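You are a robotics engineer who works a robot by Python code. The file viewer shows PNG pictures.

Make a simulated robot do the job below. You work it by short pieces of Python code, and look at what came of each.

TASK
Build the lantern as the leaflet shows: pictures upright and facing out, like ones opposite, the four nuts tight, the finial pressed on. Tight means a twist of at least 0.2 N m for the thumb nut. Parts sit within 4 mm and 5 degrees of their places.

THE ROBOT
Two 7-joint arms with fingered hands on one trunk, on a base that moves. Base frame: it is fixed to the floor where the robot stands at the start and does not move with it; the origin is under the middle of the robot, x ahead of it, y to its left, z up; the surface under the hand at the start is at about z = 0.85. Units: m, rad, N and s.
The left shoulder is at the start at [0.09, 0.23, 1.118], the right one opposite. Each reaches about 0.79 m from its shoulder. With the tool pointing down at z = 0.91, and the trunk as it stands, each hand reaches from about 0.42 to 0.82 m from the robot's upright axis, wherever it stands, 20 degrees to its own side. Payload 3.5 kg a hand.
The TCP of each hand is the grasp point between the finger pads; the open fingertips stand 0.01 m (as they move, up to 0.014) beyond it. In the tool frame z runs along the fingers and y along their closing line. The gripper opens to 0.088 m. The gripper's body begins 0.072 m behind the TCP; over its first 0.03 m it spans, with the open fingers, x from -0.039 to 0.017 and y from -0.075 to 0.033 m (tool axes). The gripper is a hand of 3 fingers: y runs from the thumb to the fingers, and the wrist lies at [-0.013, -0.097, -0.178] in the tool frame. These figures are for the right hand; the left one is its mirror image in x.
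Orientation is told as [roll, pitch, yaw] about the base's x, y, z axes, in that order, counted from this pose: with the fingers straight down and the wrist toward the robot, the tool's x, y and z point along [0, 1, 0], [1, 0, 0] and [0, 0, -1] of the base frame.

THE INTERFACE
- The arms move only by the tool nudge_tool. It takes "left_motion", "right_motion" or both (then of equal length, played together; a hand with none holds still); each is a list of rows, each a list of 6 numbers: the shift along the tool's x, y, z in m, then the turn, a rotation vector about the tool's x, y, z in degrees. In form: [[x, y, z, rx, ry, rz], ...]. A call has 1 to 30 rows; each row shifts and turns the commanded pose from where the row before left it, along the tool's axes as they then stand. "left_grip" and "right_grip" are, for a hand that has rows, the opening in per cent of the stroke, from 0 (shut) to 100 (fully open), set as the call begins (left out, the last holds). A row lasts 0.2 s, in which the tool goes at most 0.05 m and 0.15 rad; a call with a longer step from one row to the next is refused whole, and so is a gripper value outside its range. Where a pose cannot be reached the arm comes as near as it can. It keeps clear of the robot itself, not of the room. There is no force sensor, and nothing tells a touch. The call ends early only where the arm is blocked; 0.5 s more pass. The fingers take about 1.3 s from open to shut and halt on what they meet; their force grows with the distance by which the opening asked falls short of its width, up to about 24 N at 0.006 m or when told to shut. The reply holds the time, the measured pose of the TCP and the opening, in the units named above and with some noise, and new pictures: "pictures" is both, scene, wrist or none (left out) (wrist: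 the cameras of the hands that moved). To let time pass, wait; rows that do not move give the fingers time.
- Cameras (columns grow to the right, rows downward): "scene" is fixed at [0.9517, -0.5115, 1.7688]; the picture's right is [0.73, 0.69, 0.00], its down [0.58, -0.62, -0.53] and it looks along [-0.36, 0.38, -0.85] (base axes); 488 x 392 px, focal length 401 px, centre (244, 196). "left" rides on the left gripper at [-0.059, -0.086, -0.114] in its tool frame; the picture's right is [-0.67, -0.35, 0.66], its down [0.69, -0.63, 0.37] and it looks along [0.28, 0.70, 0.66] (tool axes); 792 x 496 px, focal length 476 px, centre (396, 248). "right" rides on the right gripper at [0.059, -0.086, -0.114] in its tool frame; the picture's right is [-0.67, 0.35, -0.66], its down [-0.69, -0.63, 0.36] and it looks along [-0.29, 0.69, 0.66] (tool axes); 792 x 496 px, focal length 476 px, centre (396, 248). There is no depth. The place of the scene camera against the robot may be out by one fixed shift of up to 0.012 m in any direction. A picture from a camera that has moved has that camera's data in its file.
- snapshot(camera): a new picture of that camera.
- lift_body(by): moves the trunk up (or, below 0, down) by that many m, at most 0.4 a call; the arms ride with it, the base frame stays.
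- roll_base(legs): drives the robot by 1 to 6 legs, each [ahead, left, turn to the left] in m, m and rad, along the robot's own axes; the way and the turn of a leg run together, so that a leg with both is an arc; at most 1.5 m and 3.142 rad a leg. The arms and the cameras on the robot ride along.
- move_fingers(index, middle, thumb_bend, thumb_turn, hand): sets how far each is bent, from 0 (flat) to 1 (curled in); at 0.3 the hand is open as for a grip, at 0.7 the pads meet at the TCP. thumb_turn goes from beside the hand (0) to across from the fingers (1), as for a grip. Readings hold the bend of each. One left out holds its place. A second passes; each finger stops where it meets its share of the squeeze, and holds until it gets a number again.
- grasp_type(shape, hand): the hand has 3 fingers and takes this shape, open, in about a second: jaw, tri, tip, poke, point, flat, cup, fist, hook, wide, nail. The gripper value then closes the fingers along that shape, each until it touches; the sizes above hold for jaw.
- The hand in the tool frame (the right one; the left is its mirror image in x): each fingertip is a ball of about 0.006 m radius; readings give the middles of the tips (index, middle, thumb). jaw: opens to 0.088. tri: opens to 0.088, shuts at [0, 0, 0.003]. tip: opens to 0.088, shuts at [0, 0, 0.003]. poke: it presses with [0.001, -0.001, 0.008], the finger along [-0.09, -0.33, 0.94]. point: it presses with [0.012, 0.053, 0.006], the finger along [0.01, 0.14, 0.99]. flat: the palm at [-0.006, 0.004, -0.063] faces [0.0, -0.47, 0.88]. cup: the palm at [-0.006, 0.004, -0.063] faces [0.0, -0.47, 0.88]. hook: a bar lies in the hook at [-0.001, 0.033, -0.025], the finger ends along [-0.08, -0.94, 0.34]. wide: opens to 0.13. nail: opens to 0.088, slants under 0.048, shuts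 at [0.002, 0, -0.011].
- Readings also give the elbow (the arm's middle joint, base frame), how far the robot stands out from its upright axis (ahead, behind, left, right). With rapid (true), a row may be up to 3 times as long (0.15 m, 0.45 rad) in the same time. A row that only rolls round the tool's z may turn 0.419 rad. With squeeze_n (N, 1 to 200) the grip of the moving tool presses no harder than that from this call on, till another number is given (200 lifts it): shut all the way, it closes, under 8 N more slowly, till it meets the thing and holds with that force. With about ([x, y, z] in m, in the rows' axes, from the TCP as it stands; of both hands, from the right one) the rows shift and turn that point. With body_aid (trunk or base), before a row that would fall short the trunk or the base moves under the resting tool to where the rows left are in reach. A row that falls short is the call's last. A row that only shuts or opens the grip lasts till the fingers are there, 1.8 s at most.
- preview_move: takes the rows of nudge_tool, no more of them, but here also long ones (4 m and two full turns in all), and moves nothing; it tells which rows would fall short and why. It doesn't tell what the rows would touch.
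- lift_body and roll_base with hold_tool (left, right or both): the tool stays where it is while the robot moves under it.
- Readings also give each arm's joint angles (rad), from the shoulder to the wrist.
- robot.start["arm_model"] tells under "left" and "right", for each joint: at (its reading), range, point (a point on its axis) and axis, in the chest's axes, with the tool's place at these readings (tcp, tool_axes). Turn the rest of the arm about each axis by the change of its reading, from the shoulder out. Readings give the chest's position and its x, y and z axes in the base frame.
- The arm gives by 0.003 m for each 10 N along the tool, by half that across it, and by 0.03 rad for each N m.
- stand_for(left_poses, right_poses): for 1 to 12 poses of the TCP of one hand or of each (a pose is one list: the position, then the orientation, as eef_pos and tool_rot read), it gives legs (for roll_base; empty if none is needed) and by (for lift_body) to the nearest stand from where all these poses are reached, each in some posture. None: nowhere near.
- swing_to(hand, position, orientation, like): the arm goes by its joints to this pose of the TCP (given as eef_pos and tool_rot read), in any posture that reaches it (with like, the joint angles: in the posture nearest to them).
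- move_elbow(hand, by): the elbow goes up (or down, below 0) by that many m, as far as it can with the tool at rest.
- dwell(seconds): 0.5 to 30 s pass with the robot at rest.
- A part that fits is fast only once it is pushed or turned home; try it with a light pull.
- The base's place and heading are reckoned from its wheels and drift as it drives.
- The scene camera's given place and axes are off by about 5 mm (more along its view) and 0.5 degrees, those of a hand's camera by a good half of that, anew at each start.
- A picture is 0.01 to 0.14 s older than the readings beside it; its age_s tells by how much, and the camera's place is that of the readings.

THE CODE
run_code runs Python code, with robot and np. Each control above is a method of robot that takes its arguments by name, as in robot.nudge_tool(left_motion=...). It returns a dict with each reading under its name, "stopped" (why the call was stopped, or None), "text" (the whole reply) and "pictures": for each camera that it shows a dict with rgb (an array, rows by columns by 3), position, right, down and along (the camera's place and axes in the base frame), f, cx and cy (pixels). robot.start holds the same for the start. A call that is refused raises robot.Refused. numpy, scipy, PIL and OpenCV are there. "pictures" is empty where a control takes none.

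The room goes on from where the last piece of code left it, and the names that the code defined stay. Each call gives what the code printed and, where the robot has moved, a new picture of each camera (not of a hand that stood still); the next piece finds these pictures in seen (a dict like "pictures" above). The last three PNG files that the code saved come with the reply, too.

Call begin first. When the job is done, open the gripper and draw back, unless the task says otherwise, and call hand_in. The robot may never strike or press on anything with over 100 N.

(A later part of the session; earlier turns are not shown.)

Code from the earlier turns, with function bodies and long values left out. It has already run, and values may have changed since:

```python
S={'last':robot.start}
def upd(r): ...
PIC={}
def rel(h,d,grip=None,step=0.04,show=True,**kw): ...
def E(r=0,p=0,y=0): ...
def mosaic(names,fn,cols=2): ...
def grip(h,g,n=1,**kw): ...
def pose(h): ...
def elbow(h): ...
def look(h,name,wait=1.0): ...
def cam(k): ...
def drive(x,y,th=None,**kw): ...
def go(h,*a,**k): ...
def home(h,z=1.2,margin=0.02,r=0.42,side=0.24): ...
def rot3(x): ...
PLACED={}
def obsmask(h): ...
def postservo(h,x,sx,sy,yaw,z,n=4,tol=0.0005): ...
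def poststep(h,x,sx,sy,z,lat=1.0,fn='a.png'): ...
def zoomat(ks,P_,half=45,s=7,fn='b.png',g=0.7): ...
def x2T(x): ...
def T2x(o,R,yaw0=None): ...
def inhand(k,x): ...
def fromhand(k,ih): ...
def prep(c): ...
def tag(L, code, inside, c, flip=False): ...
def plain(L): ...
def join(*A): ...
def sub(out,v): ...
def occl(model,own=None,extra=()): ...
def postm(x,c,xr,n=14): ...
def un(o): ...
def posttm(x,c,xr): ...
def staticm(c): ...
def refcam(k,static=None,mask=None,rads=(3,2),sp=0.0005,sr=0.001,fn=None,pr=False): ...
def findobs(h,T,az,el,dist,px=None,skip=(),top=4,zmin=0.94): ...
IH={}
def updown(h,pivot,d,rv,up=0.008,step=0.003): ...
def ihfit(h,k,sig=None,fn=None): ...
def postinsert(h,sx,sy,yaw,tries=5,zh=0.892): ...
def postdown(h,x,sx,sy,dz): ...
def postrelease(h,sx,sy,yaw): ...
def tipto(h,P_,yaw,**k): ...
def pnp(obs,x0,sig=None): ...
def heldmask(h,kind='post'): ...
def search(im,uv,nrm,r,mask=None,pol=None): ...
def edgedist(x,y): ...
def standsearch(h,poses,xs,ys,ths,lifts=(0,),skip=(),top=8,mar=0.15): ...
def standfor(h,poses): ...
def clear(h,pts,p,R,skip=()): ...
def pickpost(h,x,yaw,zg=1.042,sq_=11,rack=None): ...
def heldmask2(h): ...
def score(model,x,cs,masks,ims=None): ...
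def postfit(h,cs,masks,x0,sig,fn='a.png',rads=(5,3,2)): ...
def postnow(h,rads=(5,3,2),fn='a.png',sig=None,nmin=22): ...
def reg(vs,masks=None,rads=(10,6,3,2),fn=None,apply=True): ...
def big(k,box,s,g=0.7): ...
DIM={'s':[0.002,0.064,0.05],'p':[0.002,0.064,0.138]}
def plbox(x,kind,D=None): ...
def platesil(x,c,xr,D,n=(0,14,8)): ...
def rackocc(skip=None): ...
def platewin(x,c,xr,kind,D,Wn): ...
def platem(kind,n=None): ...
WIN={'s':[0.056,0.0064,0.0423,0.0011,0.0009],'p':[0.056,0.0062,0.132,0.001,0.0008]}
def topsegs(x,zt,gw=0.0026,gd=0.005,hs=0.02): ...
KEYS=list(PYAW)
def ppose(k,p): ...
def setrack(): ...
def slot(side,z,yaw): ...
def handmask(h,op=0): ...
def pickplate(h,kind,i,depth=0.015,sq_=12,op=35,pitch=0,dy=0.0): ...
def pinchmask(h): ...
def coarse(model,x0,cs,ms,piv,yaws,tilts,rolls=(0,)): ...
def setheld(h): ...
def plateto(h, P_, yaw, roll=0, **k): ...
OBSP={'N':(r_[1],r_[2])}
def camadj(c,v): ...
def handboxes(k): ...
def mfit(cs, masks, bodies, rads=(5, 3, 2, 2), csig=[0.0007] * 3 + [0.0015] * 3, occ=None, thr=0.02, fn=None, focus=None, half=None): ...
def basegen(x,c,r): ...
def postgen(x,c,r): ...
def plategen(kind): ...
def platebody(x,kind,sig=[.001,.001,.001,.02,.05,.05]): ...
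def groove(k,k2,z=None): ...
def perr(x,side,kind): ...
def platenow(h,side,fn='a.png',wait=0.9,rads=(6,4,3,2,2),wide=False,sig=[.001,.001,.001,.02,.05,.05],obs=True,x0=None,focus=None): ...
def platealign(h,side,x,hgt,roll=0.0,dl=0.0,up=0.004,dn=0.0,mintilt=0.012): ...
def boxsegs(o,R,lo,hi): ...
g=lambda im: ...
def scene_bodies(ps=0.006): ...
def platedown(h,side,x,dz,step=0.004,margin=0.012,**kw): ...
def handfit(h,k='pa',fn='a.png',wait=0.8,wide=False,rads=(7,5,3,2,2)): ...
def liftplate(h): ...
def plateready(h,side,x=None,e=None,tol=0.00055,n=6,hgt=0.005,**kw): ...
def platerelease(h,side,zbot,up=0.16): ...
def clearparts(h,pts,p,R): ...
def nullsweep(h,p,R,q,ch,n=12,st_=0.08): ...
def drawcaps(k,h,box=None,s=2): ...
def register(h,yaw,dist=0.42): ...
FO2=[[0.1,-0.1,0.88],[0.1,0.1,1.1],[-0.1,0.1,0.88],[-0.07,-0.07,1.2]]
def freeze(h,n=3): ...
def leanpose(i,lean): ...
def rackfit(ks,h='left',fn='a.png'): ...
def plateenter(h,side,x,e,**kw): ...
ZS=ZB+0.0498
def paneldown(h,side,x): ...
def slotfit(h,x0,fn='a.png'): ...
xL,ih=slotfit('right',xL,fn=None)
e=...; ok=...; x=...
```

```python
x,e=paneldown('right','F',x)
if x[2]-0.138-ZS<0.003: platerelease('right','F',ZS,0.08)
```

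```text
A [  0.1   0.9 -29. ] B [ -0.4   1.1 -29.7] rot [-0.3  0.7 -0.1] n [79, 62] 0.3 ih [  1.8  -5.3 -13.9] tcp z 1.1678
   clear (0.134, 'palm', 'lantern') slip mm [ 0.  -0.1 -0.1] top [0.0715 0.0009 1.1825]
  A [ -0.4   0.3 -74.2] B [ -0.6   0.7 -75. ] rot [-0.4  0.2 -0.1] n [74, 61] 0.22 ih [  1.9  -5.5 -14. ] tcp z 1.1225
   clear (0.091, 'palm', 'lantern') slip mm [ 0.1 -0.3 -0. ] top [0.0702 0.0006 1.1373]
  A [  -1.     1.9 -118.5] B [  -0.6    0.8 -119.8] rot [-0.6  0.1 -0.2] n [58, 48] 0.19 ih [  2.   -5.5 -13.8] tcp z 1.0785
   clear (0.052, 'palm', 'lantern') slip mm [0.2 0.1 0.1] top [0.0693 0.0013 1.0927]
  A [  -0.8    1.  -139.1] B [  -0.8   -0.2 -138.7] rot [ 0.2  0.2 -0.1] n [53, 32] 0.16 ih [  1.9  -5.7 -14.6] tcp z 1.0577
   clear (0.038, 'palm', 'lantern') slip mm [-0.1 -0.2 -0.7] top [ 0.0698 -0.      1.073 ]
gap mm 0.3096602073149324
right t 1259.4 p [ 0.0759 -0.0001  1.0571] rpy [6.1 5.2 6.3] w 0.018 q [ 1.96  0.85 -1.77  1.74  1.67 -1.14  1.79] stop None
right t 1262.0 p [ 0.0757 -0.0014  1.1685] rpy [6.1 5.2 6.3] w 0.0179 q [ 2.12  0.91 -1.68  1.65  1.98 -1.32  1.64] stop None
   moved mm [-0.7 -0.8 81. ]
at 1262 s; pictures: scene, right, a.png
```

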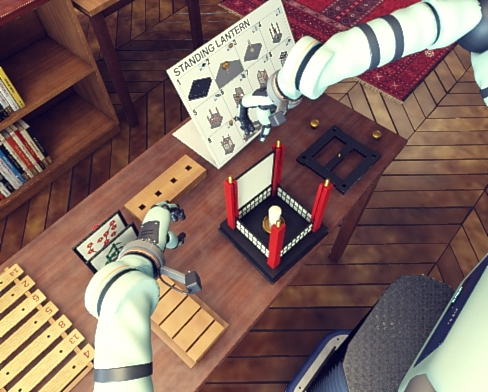

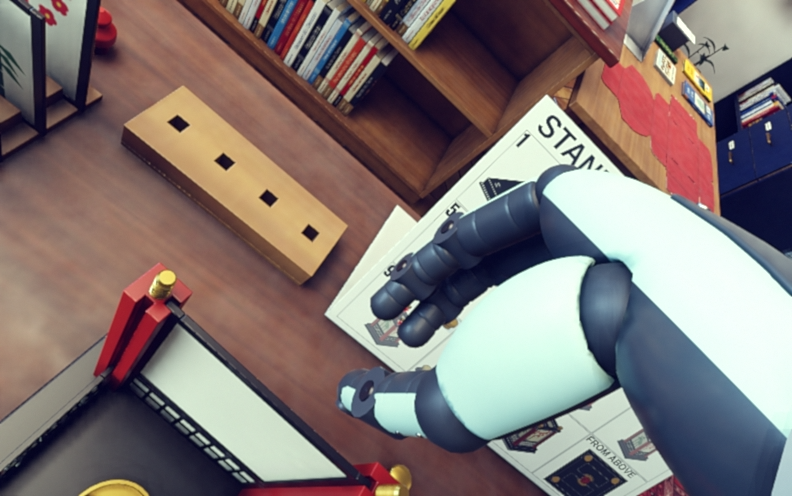

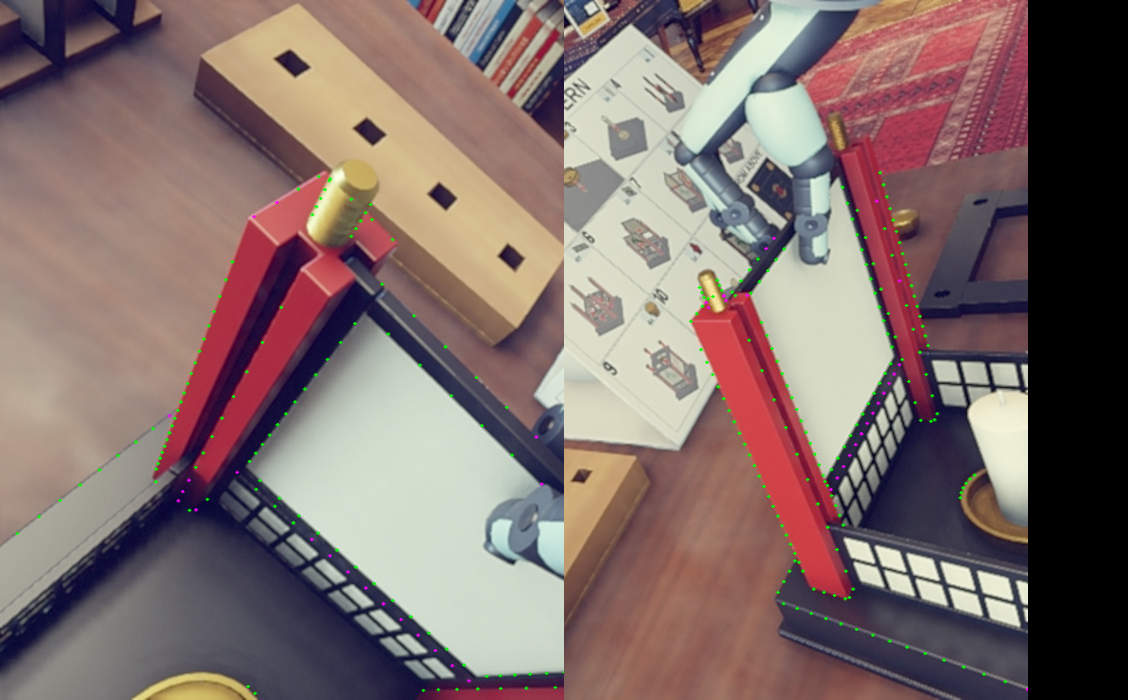

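```python
home('right',z=1.25,r=0.47)
go('left',[0.08,0.30,1.17],E(0,0,0),show=False);upd(robot.move_elbow(hand='left',by=0.05));look('left','s1')
go('left',[0.10,0.38,1.12],E(0,0,-20),show=False);look('left','s2')
rackfit(['s1','s2'])
pickplate('left','p',2,sq_=6,op=24,dn=0.001)
mosaic([big('pp1',None,1.0),big('pp2',None,1.0)],'b.png',2)
```

```text
right t 1263.7 p [ 0.0203 -0.1832  1.2468] rpy [ 0.5 -0.1  6.6] w 0.0179 q [ 2.28  1.5  -1.67  1.99  2.1  -1.53  1.43] stop None
1 lean 4.0 [0.1349 0.3225 0.9949] [-0.2  2.1  6.6] [75, 77] 0.49
2 lean 2.25 [0.1727 0.327  0.994 ] [-0.2  1.3  6.7] [44, 45] 0.54
3 lean 5.0 [0.2202 0.3326 0.9939] [-0.5  4.4  6.5] [28, 38] 0.32
  seen [0.1716 0.3272 0.9943] shift [ -1.1   0.3 -40.6] [47] 0.13
  in hand before closing [  0.3  -2.5 -16.4] [28]
left t 1279.8 p [0.1727 0.3278 0.9775] rpy [ 0.  -0.1  6.6] w 0.0002 q [ 1.5   0.9  -1.52  1.14  1.55 -0.94  0.98] stop None
[[-0.0063, 0.0043, 0.0038], [0.0081, 0.0054, 0.004], [0.0, -0.0085, 0.0033]] 0.0002
  in hand [  0.3  -2.  -16.4] [-0.1  0.1  6.3]
at 1281 s; pictures: scene, right, left, a.png, b.png
```

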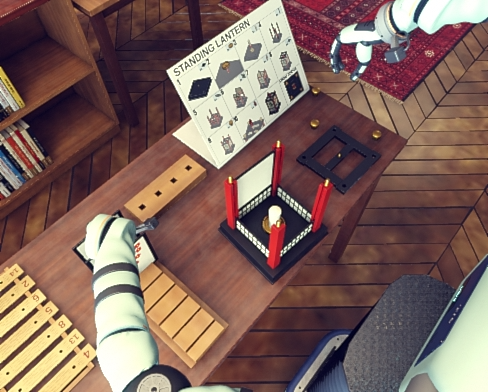

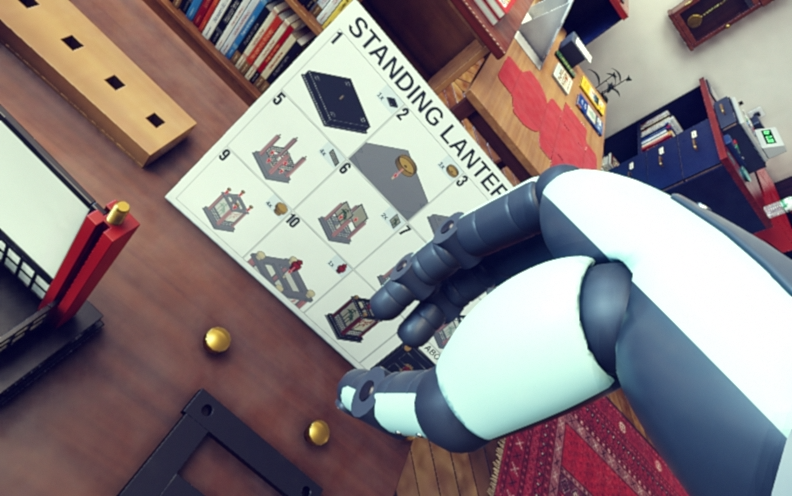

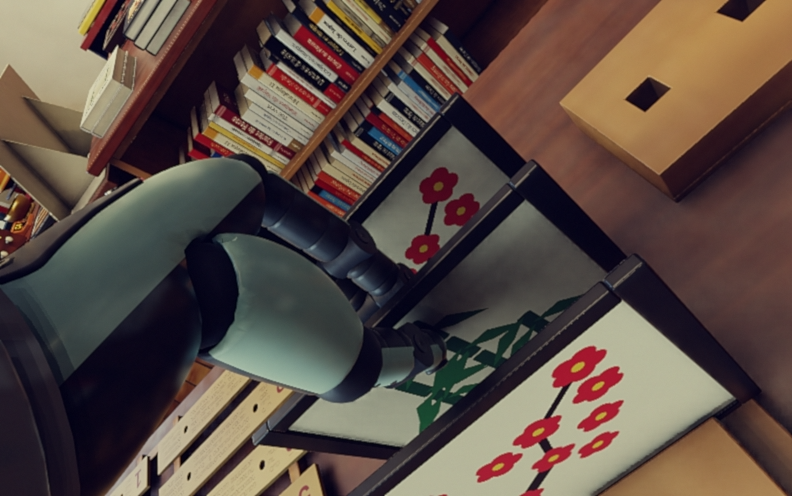

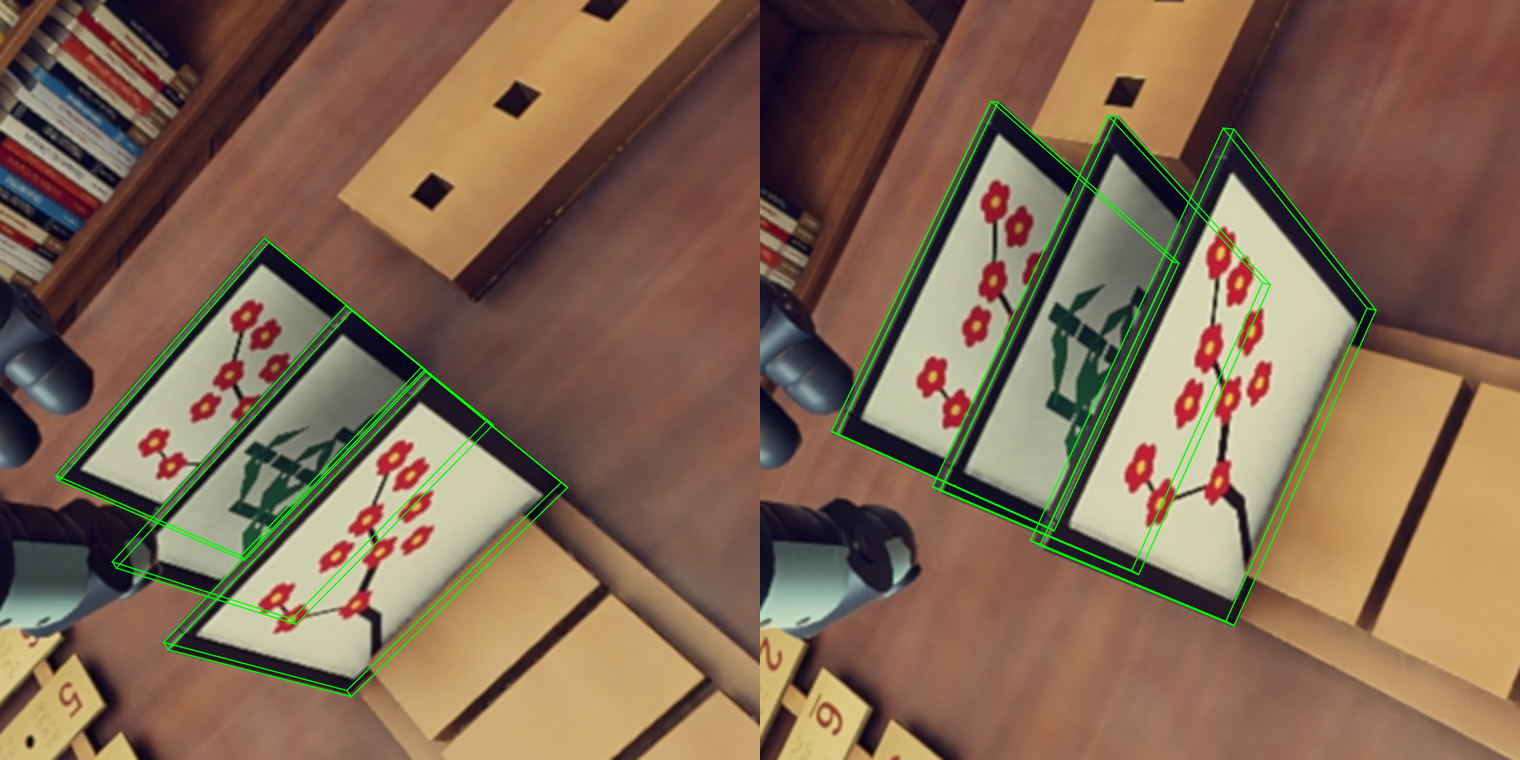

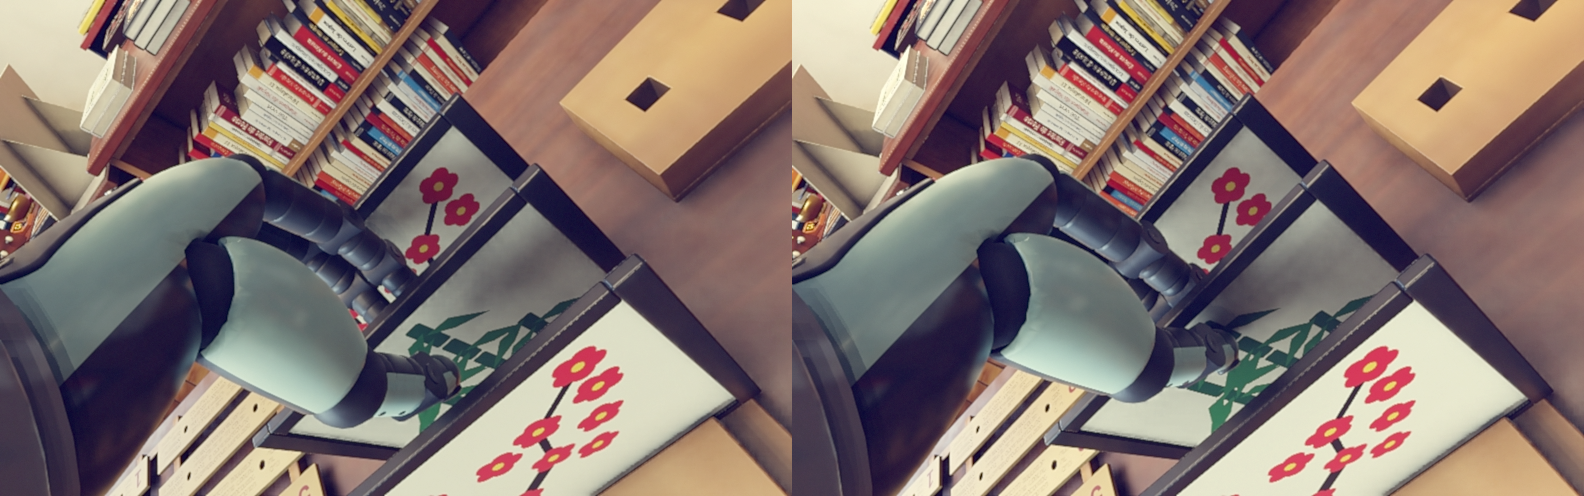

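```python
rel('left',[0,0,0.024],step=0.004,show=False);rel('left',[0,0,0.14],step=0.01)
x=handfit('left',wide=True,fn=None)
x=freeze('left')
```

```text
left t 1285.4 p [0.1724 0.3282 1.1432] rpy [ 0.  -0.1  6.6] w 0.0002 q [ 1.76  0.97 -1.44  1.09  1.85 -1.27  0.91] stop None
   moved mm [ -0.5  -0.2 140.8]
  coarse [3. 3. 0.]
  in hand [  0.2  -0.3 -16.6] rot [-0.2  2.7  9.7] [83] 0.14 [[-0.0061, 0.0048, 0.004], [0.0103, 0.0052, 0.0041], [0.0001, -0.0072, 0.0032]]
  coarse [0.  4.5 0. ]
  in hand [  0.9   0.3 -17.7] rot [-0.3  6.4  9. ] [49] 0.22 [[-0.005, 0.0073, 0.0038], [0.0095, 0.0063, 0.0029], [0.0001, -0.0072, 0.0032]]
  in hand [  1.    0.2 -17.7] rot [-0.4  6.4  8.9] [46] 0.21 [[-0.005, 0.0073, 0.0038], [0.0095, 0.0063, 0.0029], [0.0001, -0.0072, 0.0032]]
  in hand [  1.    0.2 -17.7] rot [-0.4  6.4  8.9] [47] 0.21 [[-0.005, 0.0073, 0.0038], [0.0095, 0.0063, 0.0029], [0.0001, -0.0072, 0.0032]]
at 1289 s; pictures: scene, left, a.png
```

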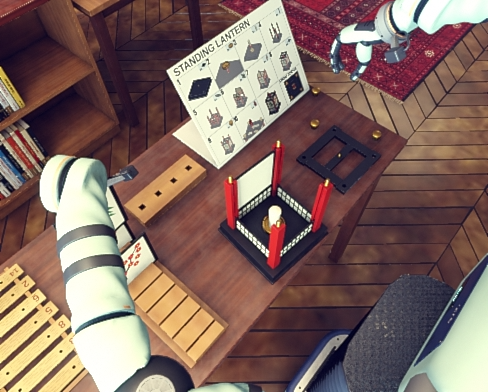

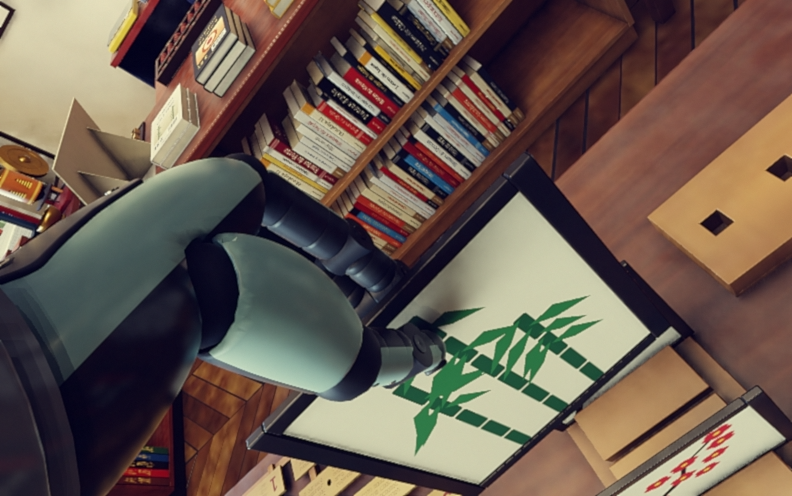

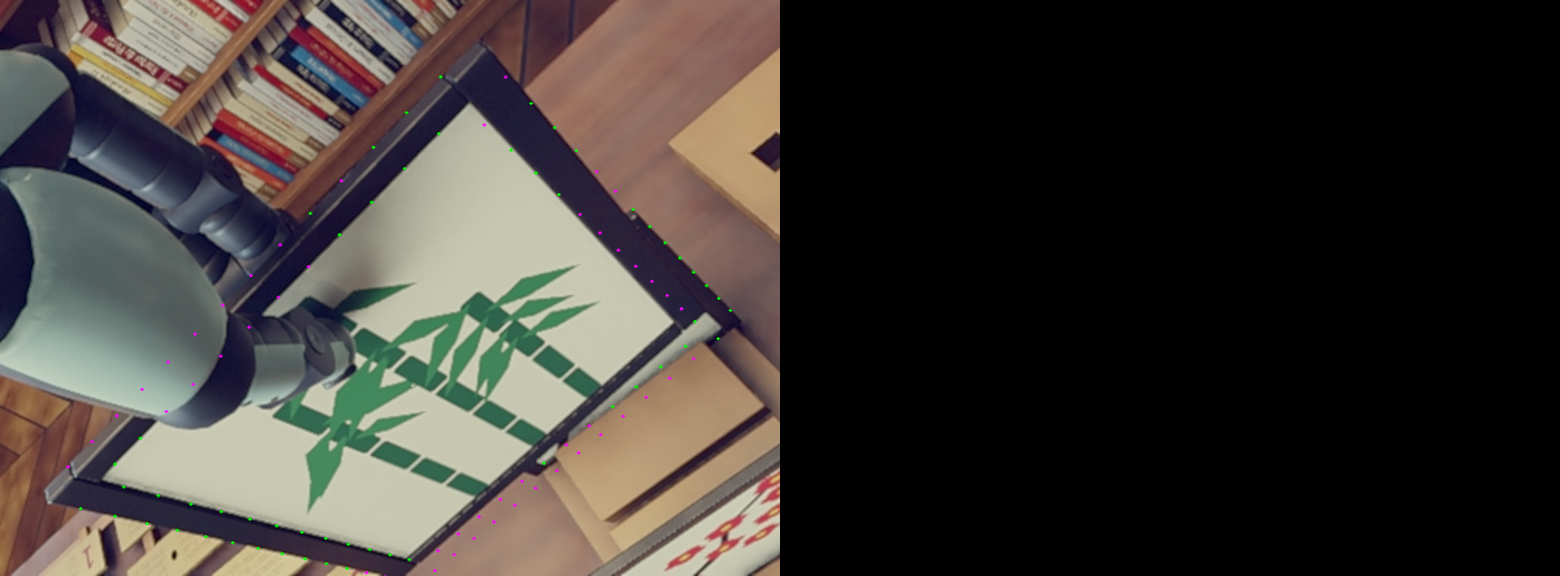

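```python
p,R=pose('left');go('left',[p[0]-0.02,p[1]-0.02,1.255],R,step=0.02,show=False,skip=('panels',))
go('left',[-0.03,0.2,1.255],E(0,0,0),step=0.02,show=False)
def handfit2(h):
    look(h,'pa',0.8);x0=fromhand('pa',IH[h]);kind=S['kind'];m=lambda x,c,xr:join(platewin(x,c,xr,kind,DIM[kind],WIN[kind]))
    b=coarse(m,x0,[cam('pa')],[pinchmask(h)],x0[:3]-rot3(x0[3:6])[:,2]*0.017,np.arange(-9,9.1,1.5),np.arange(-9,9.1,1.),np.arange(-6,6.1,1.5));print(b[0],np.array(b[2]))
    IH[h]=inhand('pa',b[1]);return handfit(h,wait=None)
x=handfit2('left');setheld('left')
```

```text
1.8641184369578117 [ 3.  -3.   1.5]
  in hand [ -0.7   1.1 -16.6] rot [3.1 4.2 5.7] [87] 0.14 [[-0.005, 0.0073, 0.0038], [0.0098, 0.0064, 0.0029], [0.0001, -0.0072, 0.0032]]
at 1297 s; pictures: scene, left, a.png
```

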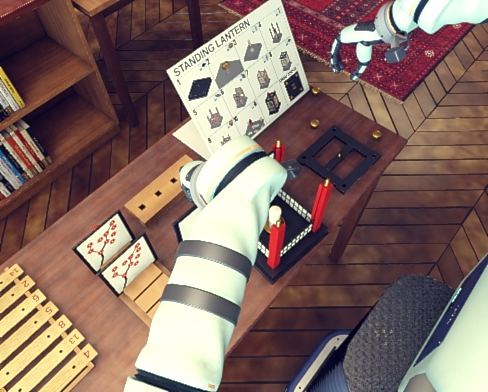

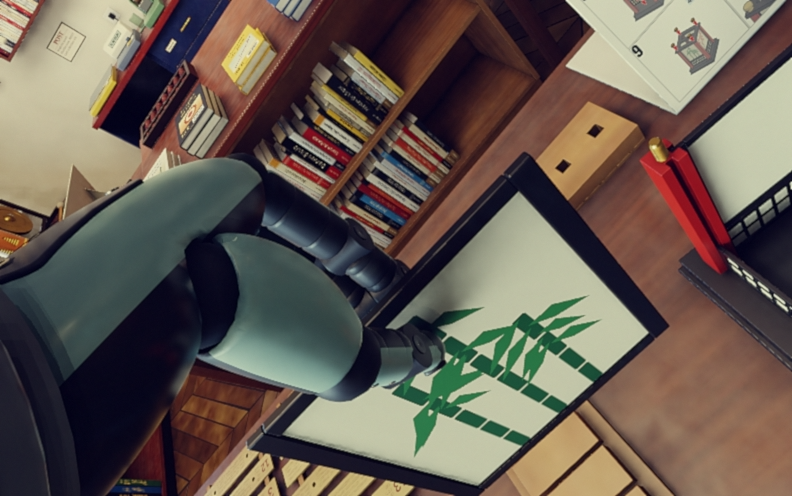

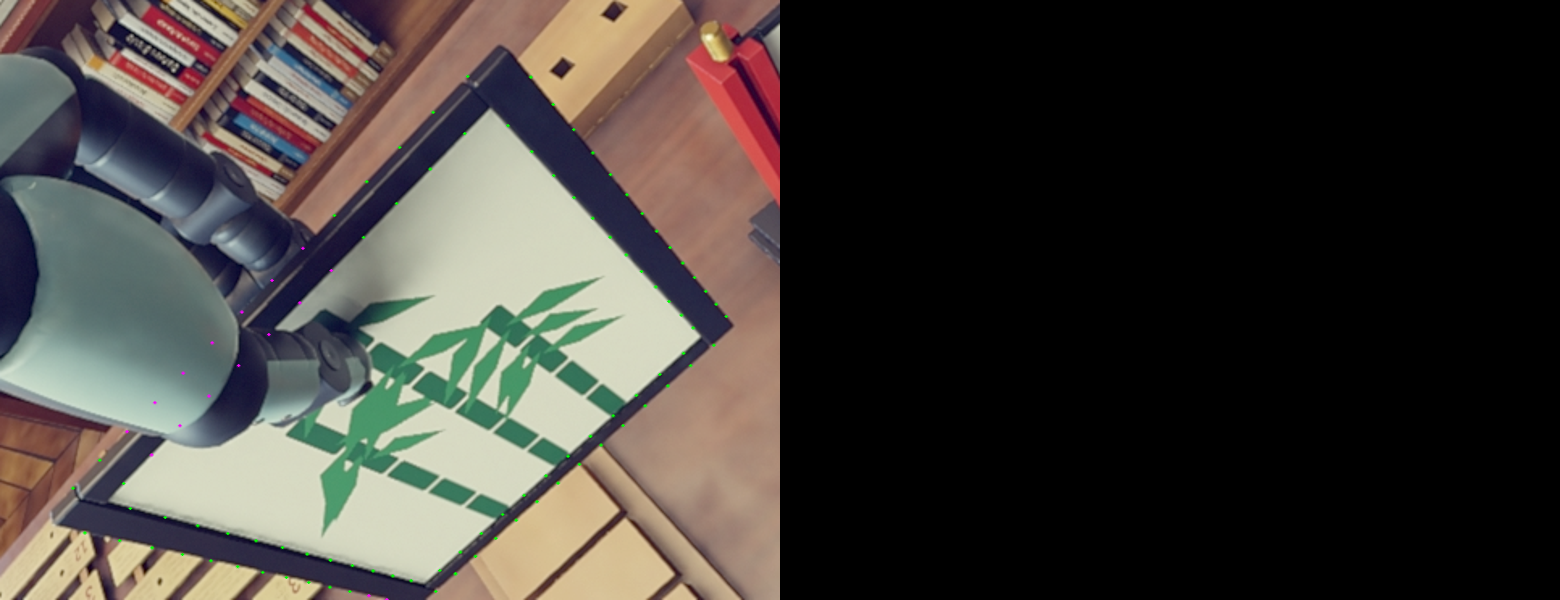

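```python
drive(-0.55,0.0,7)
register('right',20)
plateto('left',[-0.07,0,1.125],0,step=0.02,ang=0.06,margin=0.012)
go('right',OBSP['N'][0]+[0,-0.02,0.05],OBSP['N'][1],show=False);go('right',OBSP['N'][0]+[0,-0.01,0.01],OBSP['N'][1]);print(elbow('right'))
x,e,ok=plateready('left','N',n=6,fn='b.png')
if ok: x,e,ok=plateenter('left','N',x,e)
```

```text
base [-0.5478  0.0023] 7.2 [0.515, 0.264, 0.486, 0.536] None epoch 10
fit [0.0014 0.0004 0.0008 0.0016] sd [0.08 0.06 0.2  0.59] n [194] med res 0.44
[-0.5493  0.0027  0.1239]
left t 1305.6 p [-0.0703 -0.0002  1.2463] rpy [-3.3 -4.1 -4.9] w 0.001 q [ 2.24  0.7  -1.45  1.64  1.98 -1.5   1.74] stop None
   err mm [-0.4  0.  -0.1] deg [-0.1  0.1  0.2] clear (0.03, 'held', 'lantern')
right t 1309.2 p [-0.0237 -0.1761  1.1451] rpy [ 17.3 -17.6  51.8] w 0.0179 q [ 1.52  1.58 -1.34  1.78  2.74 -0.85 -0.32] stop None
   err mm [-1.9  2.4  2.3] deg [ 0.  -0.2 -0.5] clear (0.169, 'palm', 'lantern')
[-0.3095 -0.4771  1.2864]
  A [ 1.7  0.4 48.5] B [-0.4  0.6 49.3] rot [0.3 0.5 0.7] n [78, 28] 0.25 ih [ -0.8   1.5 -16.2] tcp z 1.2464
  A [ 0.8  1.4 25. ] B [ 0.5 -0.4 25.8] rot [ 0.4  0.6 -0.5] n [77, 31] 0.21 ih [ -0.7   1.4 -16.4] tcp z 1.2218
  A [0.  0.2 5.1] B [ 0.8 -1.9  4.5] rot [-0.3  0.6 -1.1] n [83, 47] 0.2 ih [ -0.7   1.4 -16.4] tcp z 1.2002
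  A [1.2 0.6 4.3] B [ 1.4 -1.2  4.5] rot [ 0.1  0.4 -0.6] n [81, 44] 0.21 ih [ -0.7   1.4 -16.5] tcp z 1.1999
  A [-1.4  0.8  5.1] B [-1.5 -0.9  5.3] rot [ 0.1  0.4 -0.6] n [78, 46] 0.2 ih [ -0.7   1.3 -16.5] tcp z 1.201
  A [-0.1  1.4  4.4] B [ 0.2 -0.3  4.5] rot [ 0.   0.5 -0.6] n [77, 41] 0.21 ih [ -0.7   1.3 -16.6] tcp z 1.1998
  A [ 0.3  0.2 -3.6] B [ 0.2 -1.6 -4.1] rot [-0.2  0.7 -0.5] n [77, 46] 0.22 ih [ -0.6   1.4 -16.5] tcp z 1.192
entered
at 1325 s; pictures: scene, right, left, b.png, a.png
```

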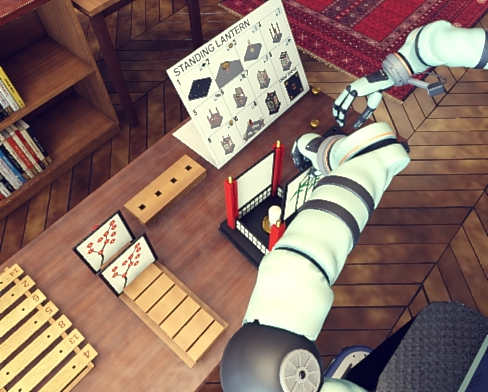

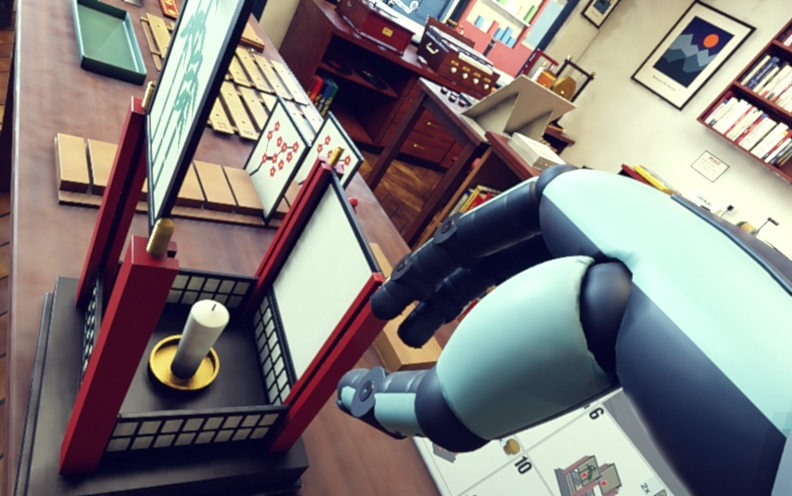

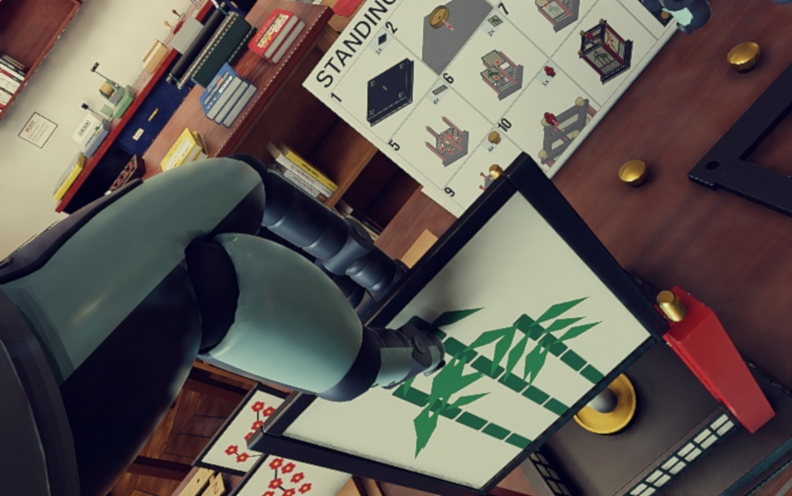

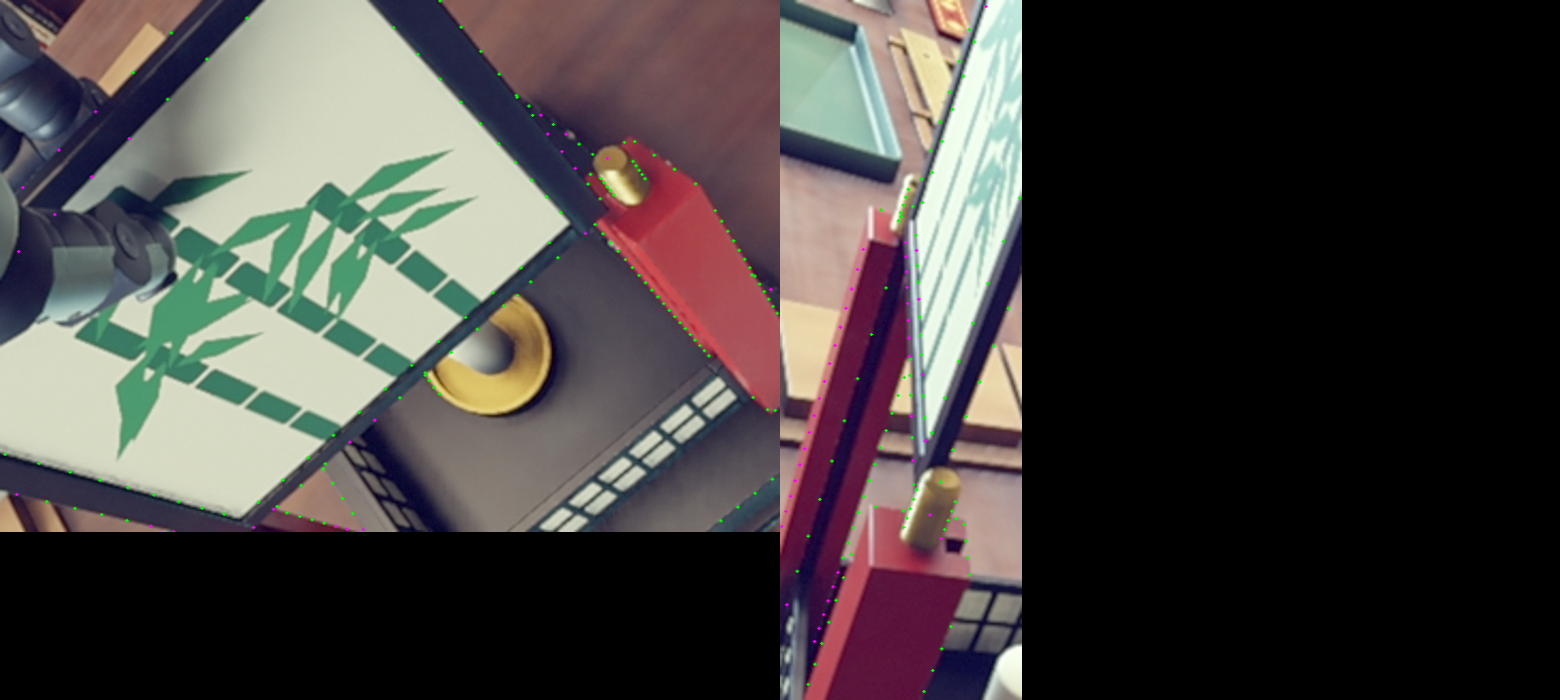

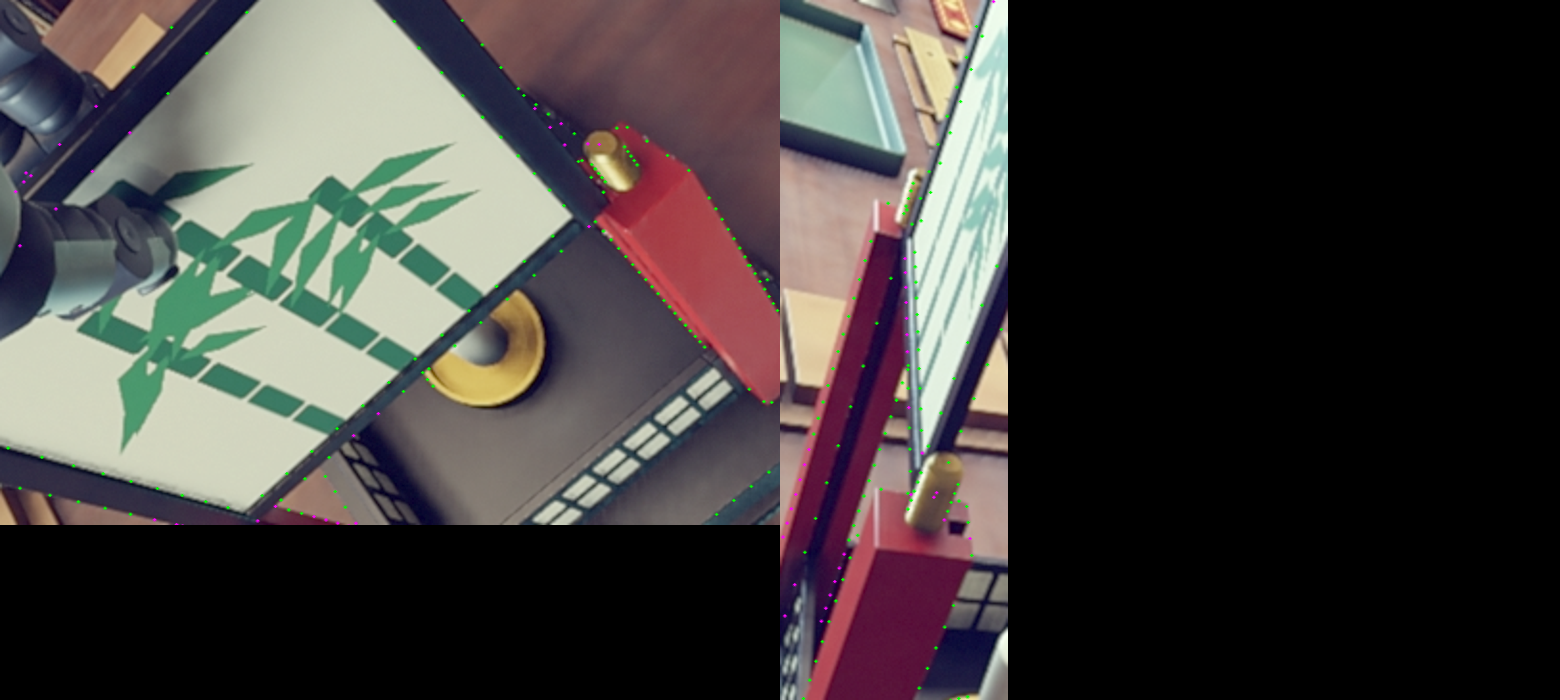

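```python
x,e=paneldown('left','N',x)
if x[2]-0.138-ZS<0.003: platerelease('left','N',ZS,0.09)
print([k for k in PIC if k.startswith(('lf','L'))])
go('right',[-0.02,-0.22,1.2],E(0,-10,30),show=False)
go('right',[0.08,-0.27,1.10],E(0,-25,-5));look('right','lf9')
mosaic([big('lf9',[0,0,560,400],2.8,1.0)],'b.png',1)
```

```text
A [ -0.2   0.1 -29.6] B [ -0.3  -1.8 -29.3] rot [ 0.1  0.3 -0.5] n [74, 22] 0.14 ih [ -0.7   1.3 -16.5] tcp z 1.1663
   clear (0.133, 'palm', 'lantern') slip mm [-0.2 -0.1  0.1] top [-0.0698  0.0005  1.1825]
  A [  0.1   0.4 -73.5] B [ -0.9  -3.  -73.8] rot [-0.2  0.2 -0.4] n [67, 10] 0.14 ih [ -0.7   1.3 -16.4] tcp z 1.1228
   clear (0.091, 'palm', 'lantern') slip mm [0.1 0.  0.1] top [-0.07    0.0011  1.1382]
  A [  -1.    -0.6 -118.2] B [  -2.2   -4.3 -118. ] rot [ 0.1 -0.2 -0.1] n [60, 7] 0.12 ih [ -0.7   1.2 -16.3] tcp z 1.0778
   clear (0.054, 'palm', 'lantern') slip mm [-0.1 -0.1  0. ] top [-0.0713 -0.0005  1.0938]
  A [  -1.1   -0.2 -139.3] B [  -0.3   -1.6 -139.4] rot [-0.1 -0.  -0.2] n [46, 5] 0.16 ih [ -0.6   1.3 -16.8] tcp z 1.0558
   clear (0.038, 'palm', 'lantern') slip mm [ 0.1  0.1 -0.4] top [-0.0709 -0.0001  1.0725]
gap mm -0.1570760749181055
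left t 1340.3 p [-0.0722 -0.0002  1.0556] rpy [-3.6 -4.4 -5.9] w 0.0185 q [ 1.94  0.61 -1.62  1.87  1.44 -1.33  2.06] stop None
left t 1343.0 p [-0.0724  0.0008  1.1762] rpy [-3.4 -4.3 -5.9] w 0.0185 q [ 2.13  0.7  -1.5   1.78  1.78 -1.41  1.85] stop None
   moved mm [-2.4  1.1 90.3]
['lf1', 'lf2', 'lf3', 'lf4', 'lf5', 'L0', 'L1', 'L2', 'L3', 'L4', 'L5', 'L6', 'L7']
right t 1346.6 p [ 0.0786 -0.2703  1.1007] rpy [  0.6 -25.3  -4.8] w 0.0179 q [ 1.62  1.51 -1.58  1.96  0.9  -1.06  1.8 ] stop None
   err mm [-1.4 -0.3  0.7] deg [ 0.5 -0.3  0.4] clear (0.125, 'cam', 'lantern')
at 1348 s; pictures: scene, right, left, a.png, b.png
```

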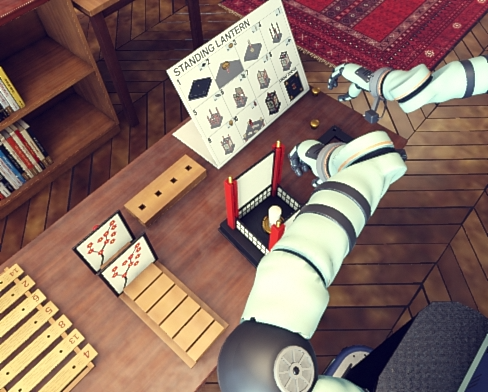

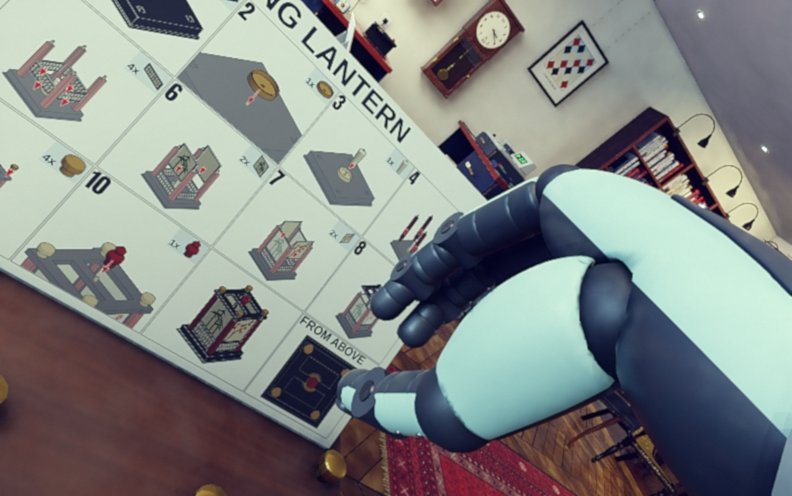

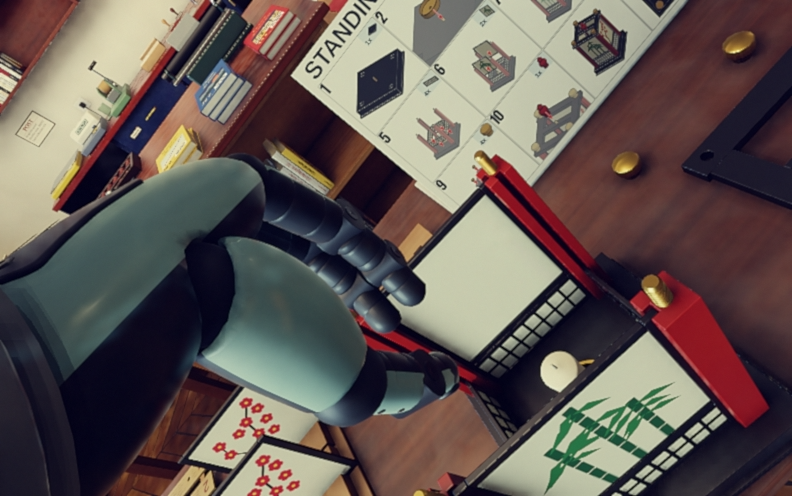

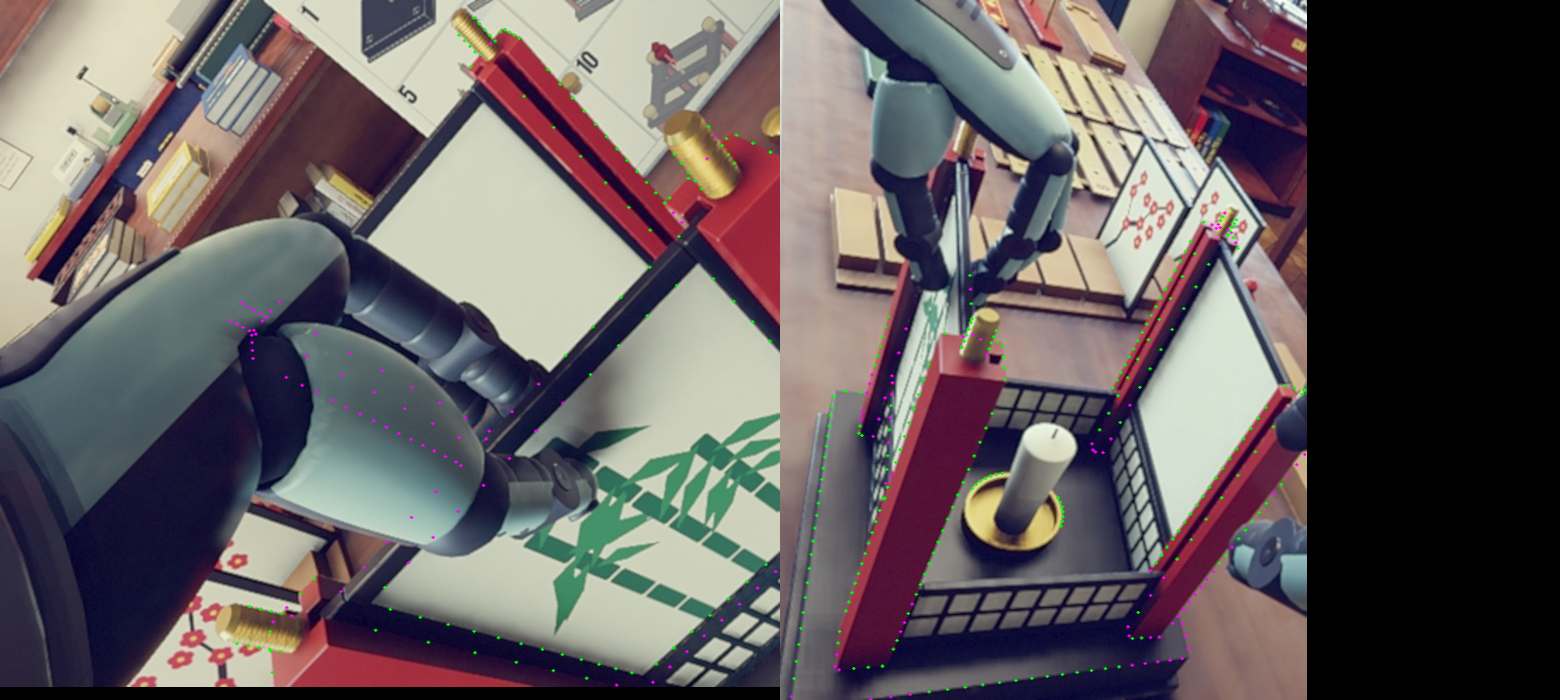

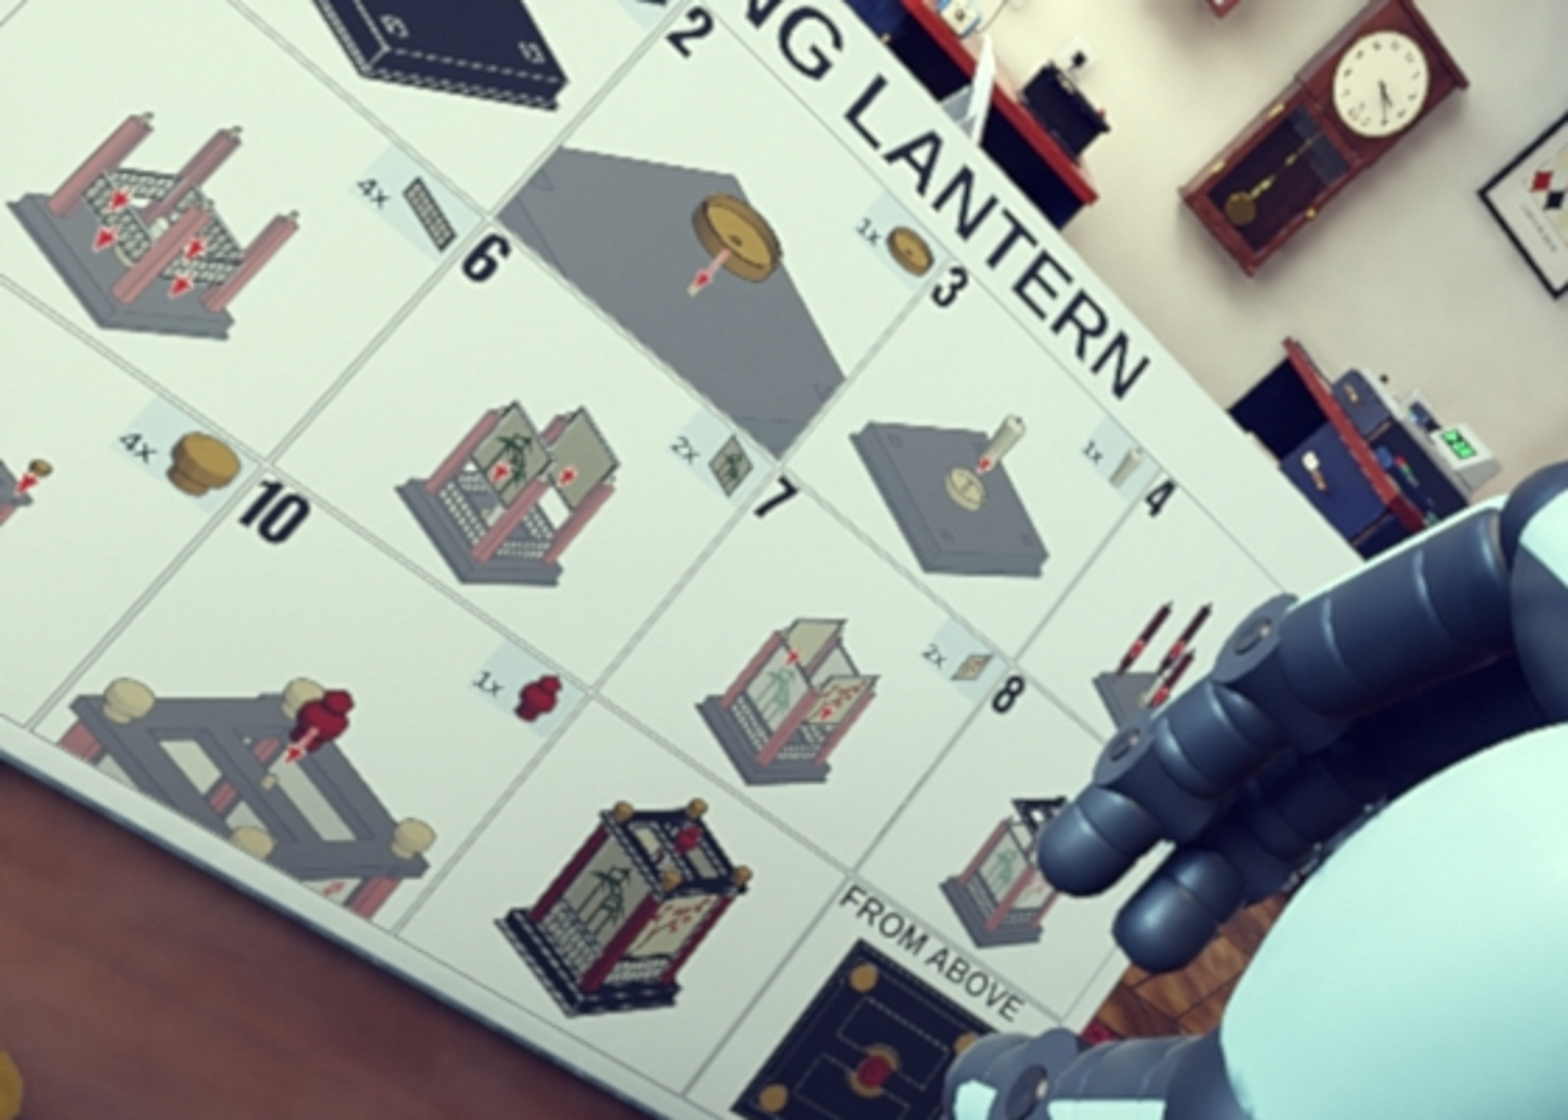

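```python
go('right',[0.0,-0.24,1.22],E(0,-5,10),show=False);home('right',z=1.25,r=0.47)
go('left',[-0.08,0.16,1.24],E(0,0,-20),show=False)
drive(-0.47,0.0,7)
register('left',-45)
go('left',[0.08,0.30,1.17],E(0,0,0),show=False);look('left','s1')
go('left',[0.10,0.38,1.12],E(0,0,-20),show=False);look('left','s2')
rackfit(['s1','s2'])
pickplate('left','p',1,sq_=6,op=27,dn=-0.001)
rel('left',[-0.002,0,0.024],step=0.004,show=False);rel('left',[-0.03,0,0.1],step=0.01)
p,R=pose('left');go('left',[-0.02,0.24,1.2],R,step=0.02,show=False,skip=('panels',))
upd(robot.move_fingers(index=0.73,middle=0.73,thumb_bend=0.73,hand='left'))
x=handfit2('left');x=handfit('left');setheld('left')
```

```text
right t 1350.4 p [-0.0528 -0.1769  1.2486] rpy [-0.4 -0.1  6.9] w 0.0179 q [ 2.18  1.47 -1.53  1.96  2.11 -1.61  1.46] stop None
base [-0.4678 -0.0026] 7.3 [0.538, 0.252, 0.47, 0.534] None epoch 11
fit [ 0.0008  0.0001  0.0011 -0.0003] sd [0.06 0.07 0.18 0.42] n [190] med res 0.23
[-0.4692 -0.0028  0.1272]
1 lean 2.5 [0.1311 0.323  0.9948] [-0.2  1.7  6.6] [81, 78] 0.32
3 lean 3.25 [0.2164 0.333  0.9948] [-0.4  2.4  6.5] [56, 74] 0.41
  seen [0.1306 0.3223 0.9947] shift [  0.   -0.8 -40.4] [67] 0.13
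  in hand before closing [  1.5   2.7 -16.9] [59]
left t 1371.7 p [0.1288 0.3198 0.9766] rpy [-0.2  0.3  6.5] w 0.0 q [ 1.47  1.04 -1.48  1.44  1.43 -1.01  1.19] stop None
[[-0.0052, 0.0054, 0.0031], [0.0093, 0.0069, 0.004], [0.0007, -0.007, 0.0027]] 0.0
  in hand [  1.5  -2.  -16.9] [-0.3  1.6  6.6]
left t 1376.8 p [0.0985 0.3227 1.1023] rpy [-0.2  0.3  6.5] w 0.0 q [ 1.7   1.22 -1.45  1.6   1.7  -1.24  1.2 ] stop None
   moved mm [-27.6   1.1 100.3]
1.9469947958465295 [-1.5  6.   1.5]
  in hand [  1.4   2.3 -17. ] rot [0.7 7.7 7.1] [83] 0.16 [[-0.0056, 0.007, 0.0041], [0.0092, 0.0069, 0.0033], [0.0012, -0.0071, 0.0019]]
  in hand [  1.4   2.3 -17. ] rot [0.7 7.7 7.1] [83] 0.16 [[-0.0056, 0.007, 0.0041], [0.0092, 0.0069, 0.0033], [0.0012, -0.0071, 0.0019]]
at 1382 s; pictures: scene, right, left, b.png, a.png
```

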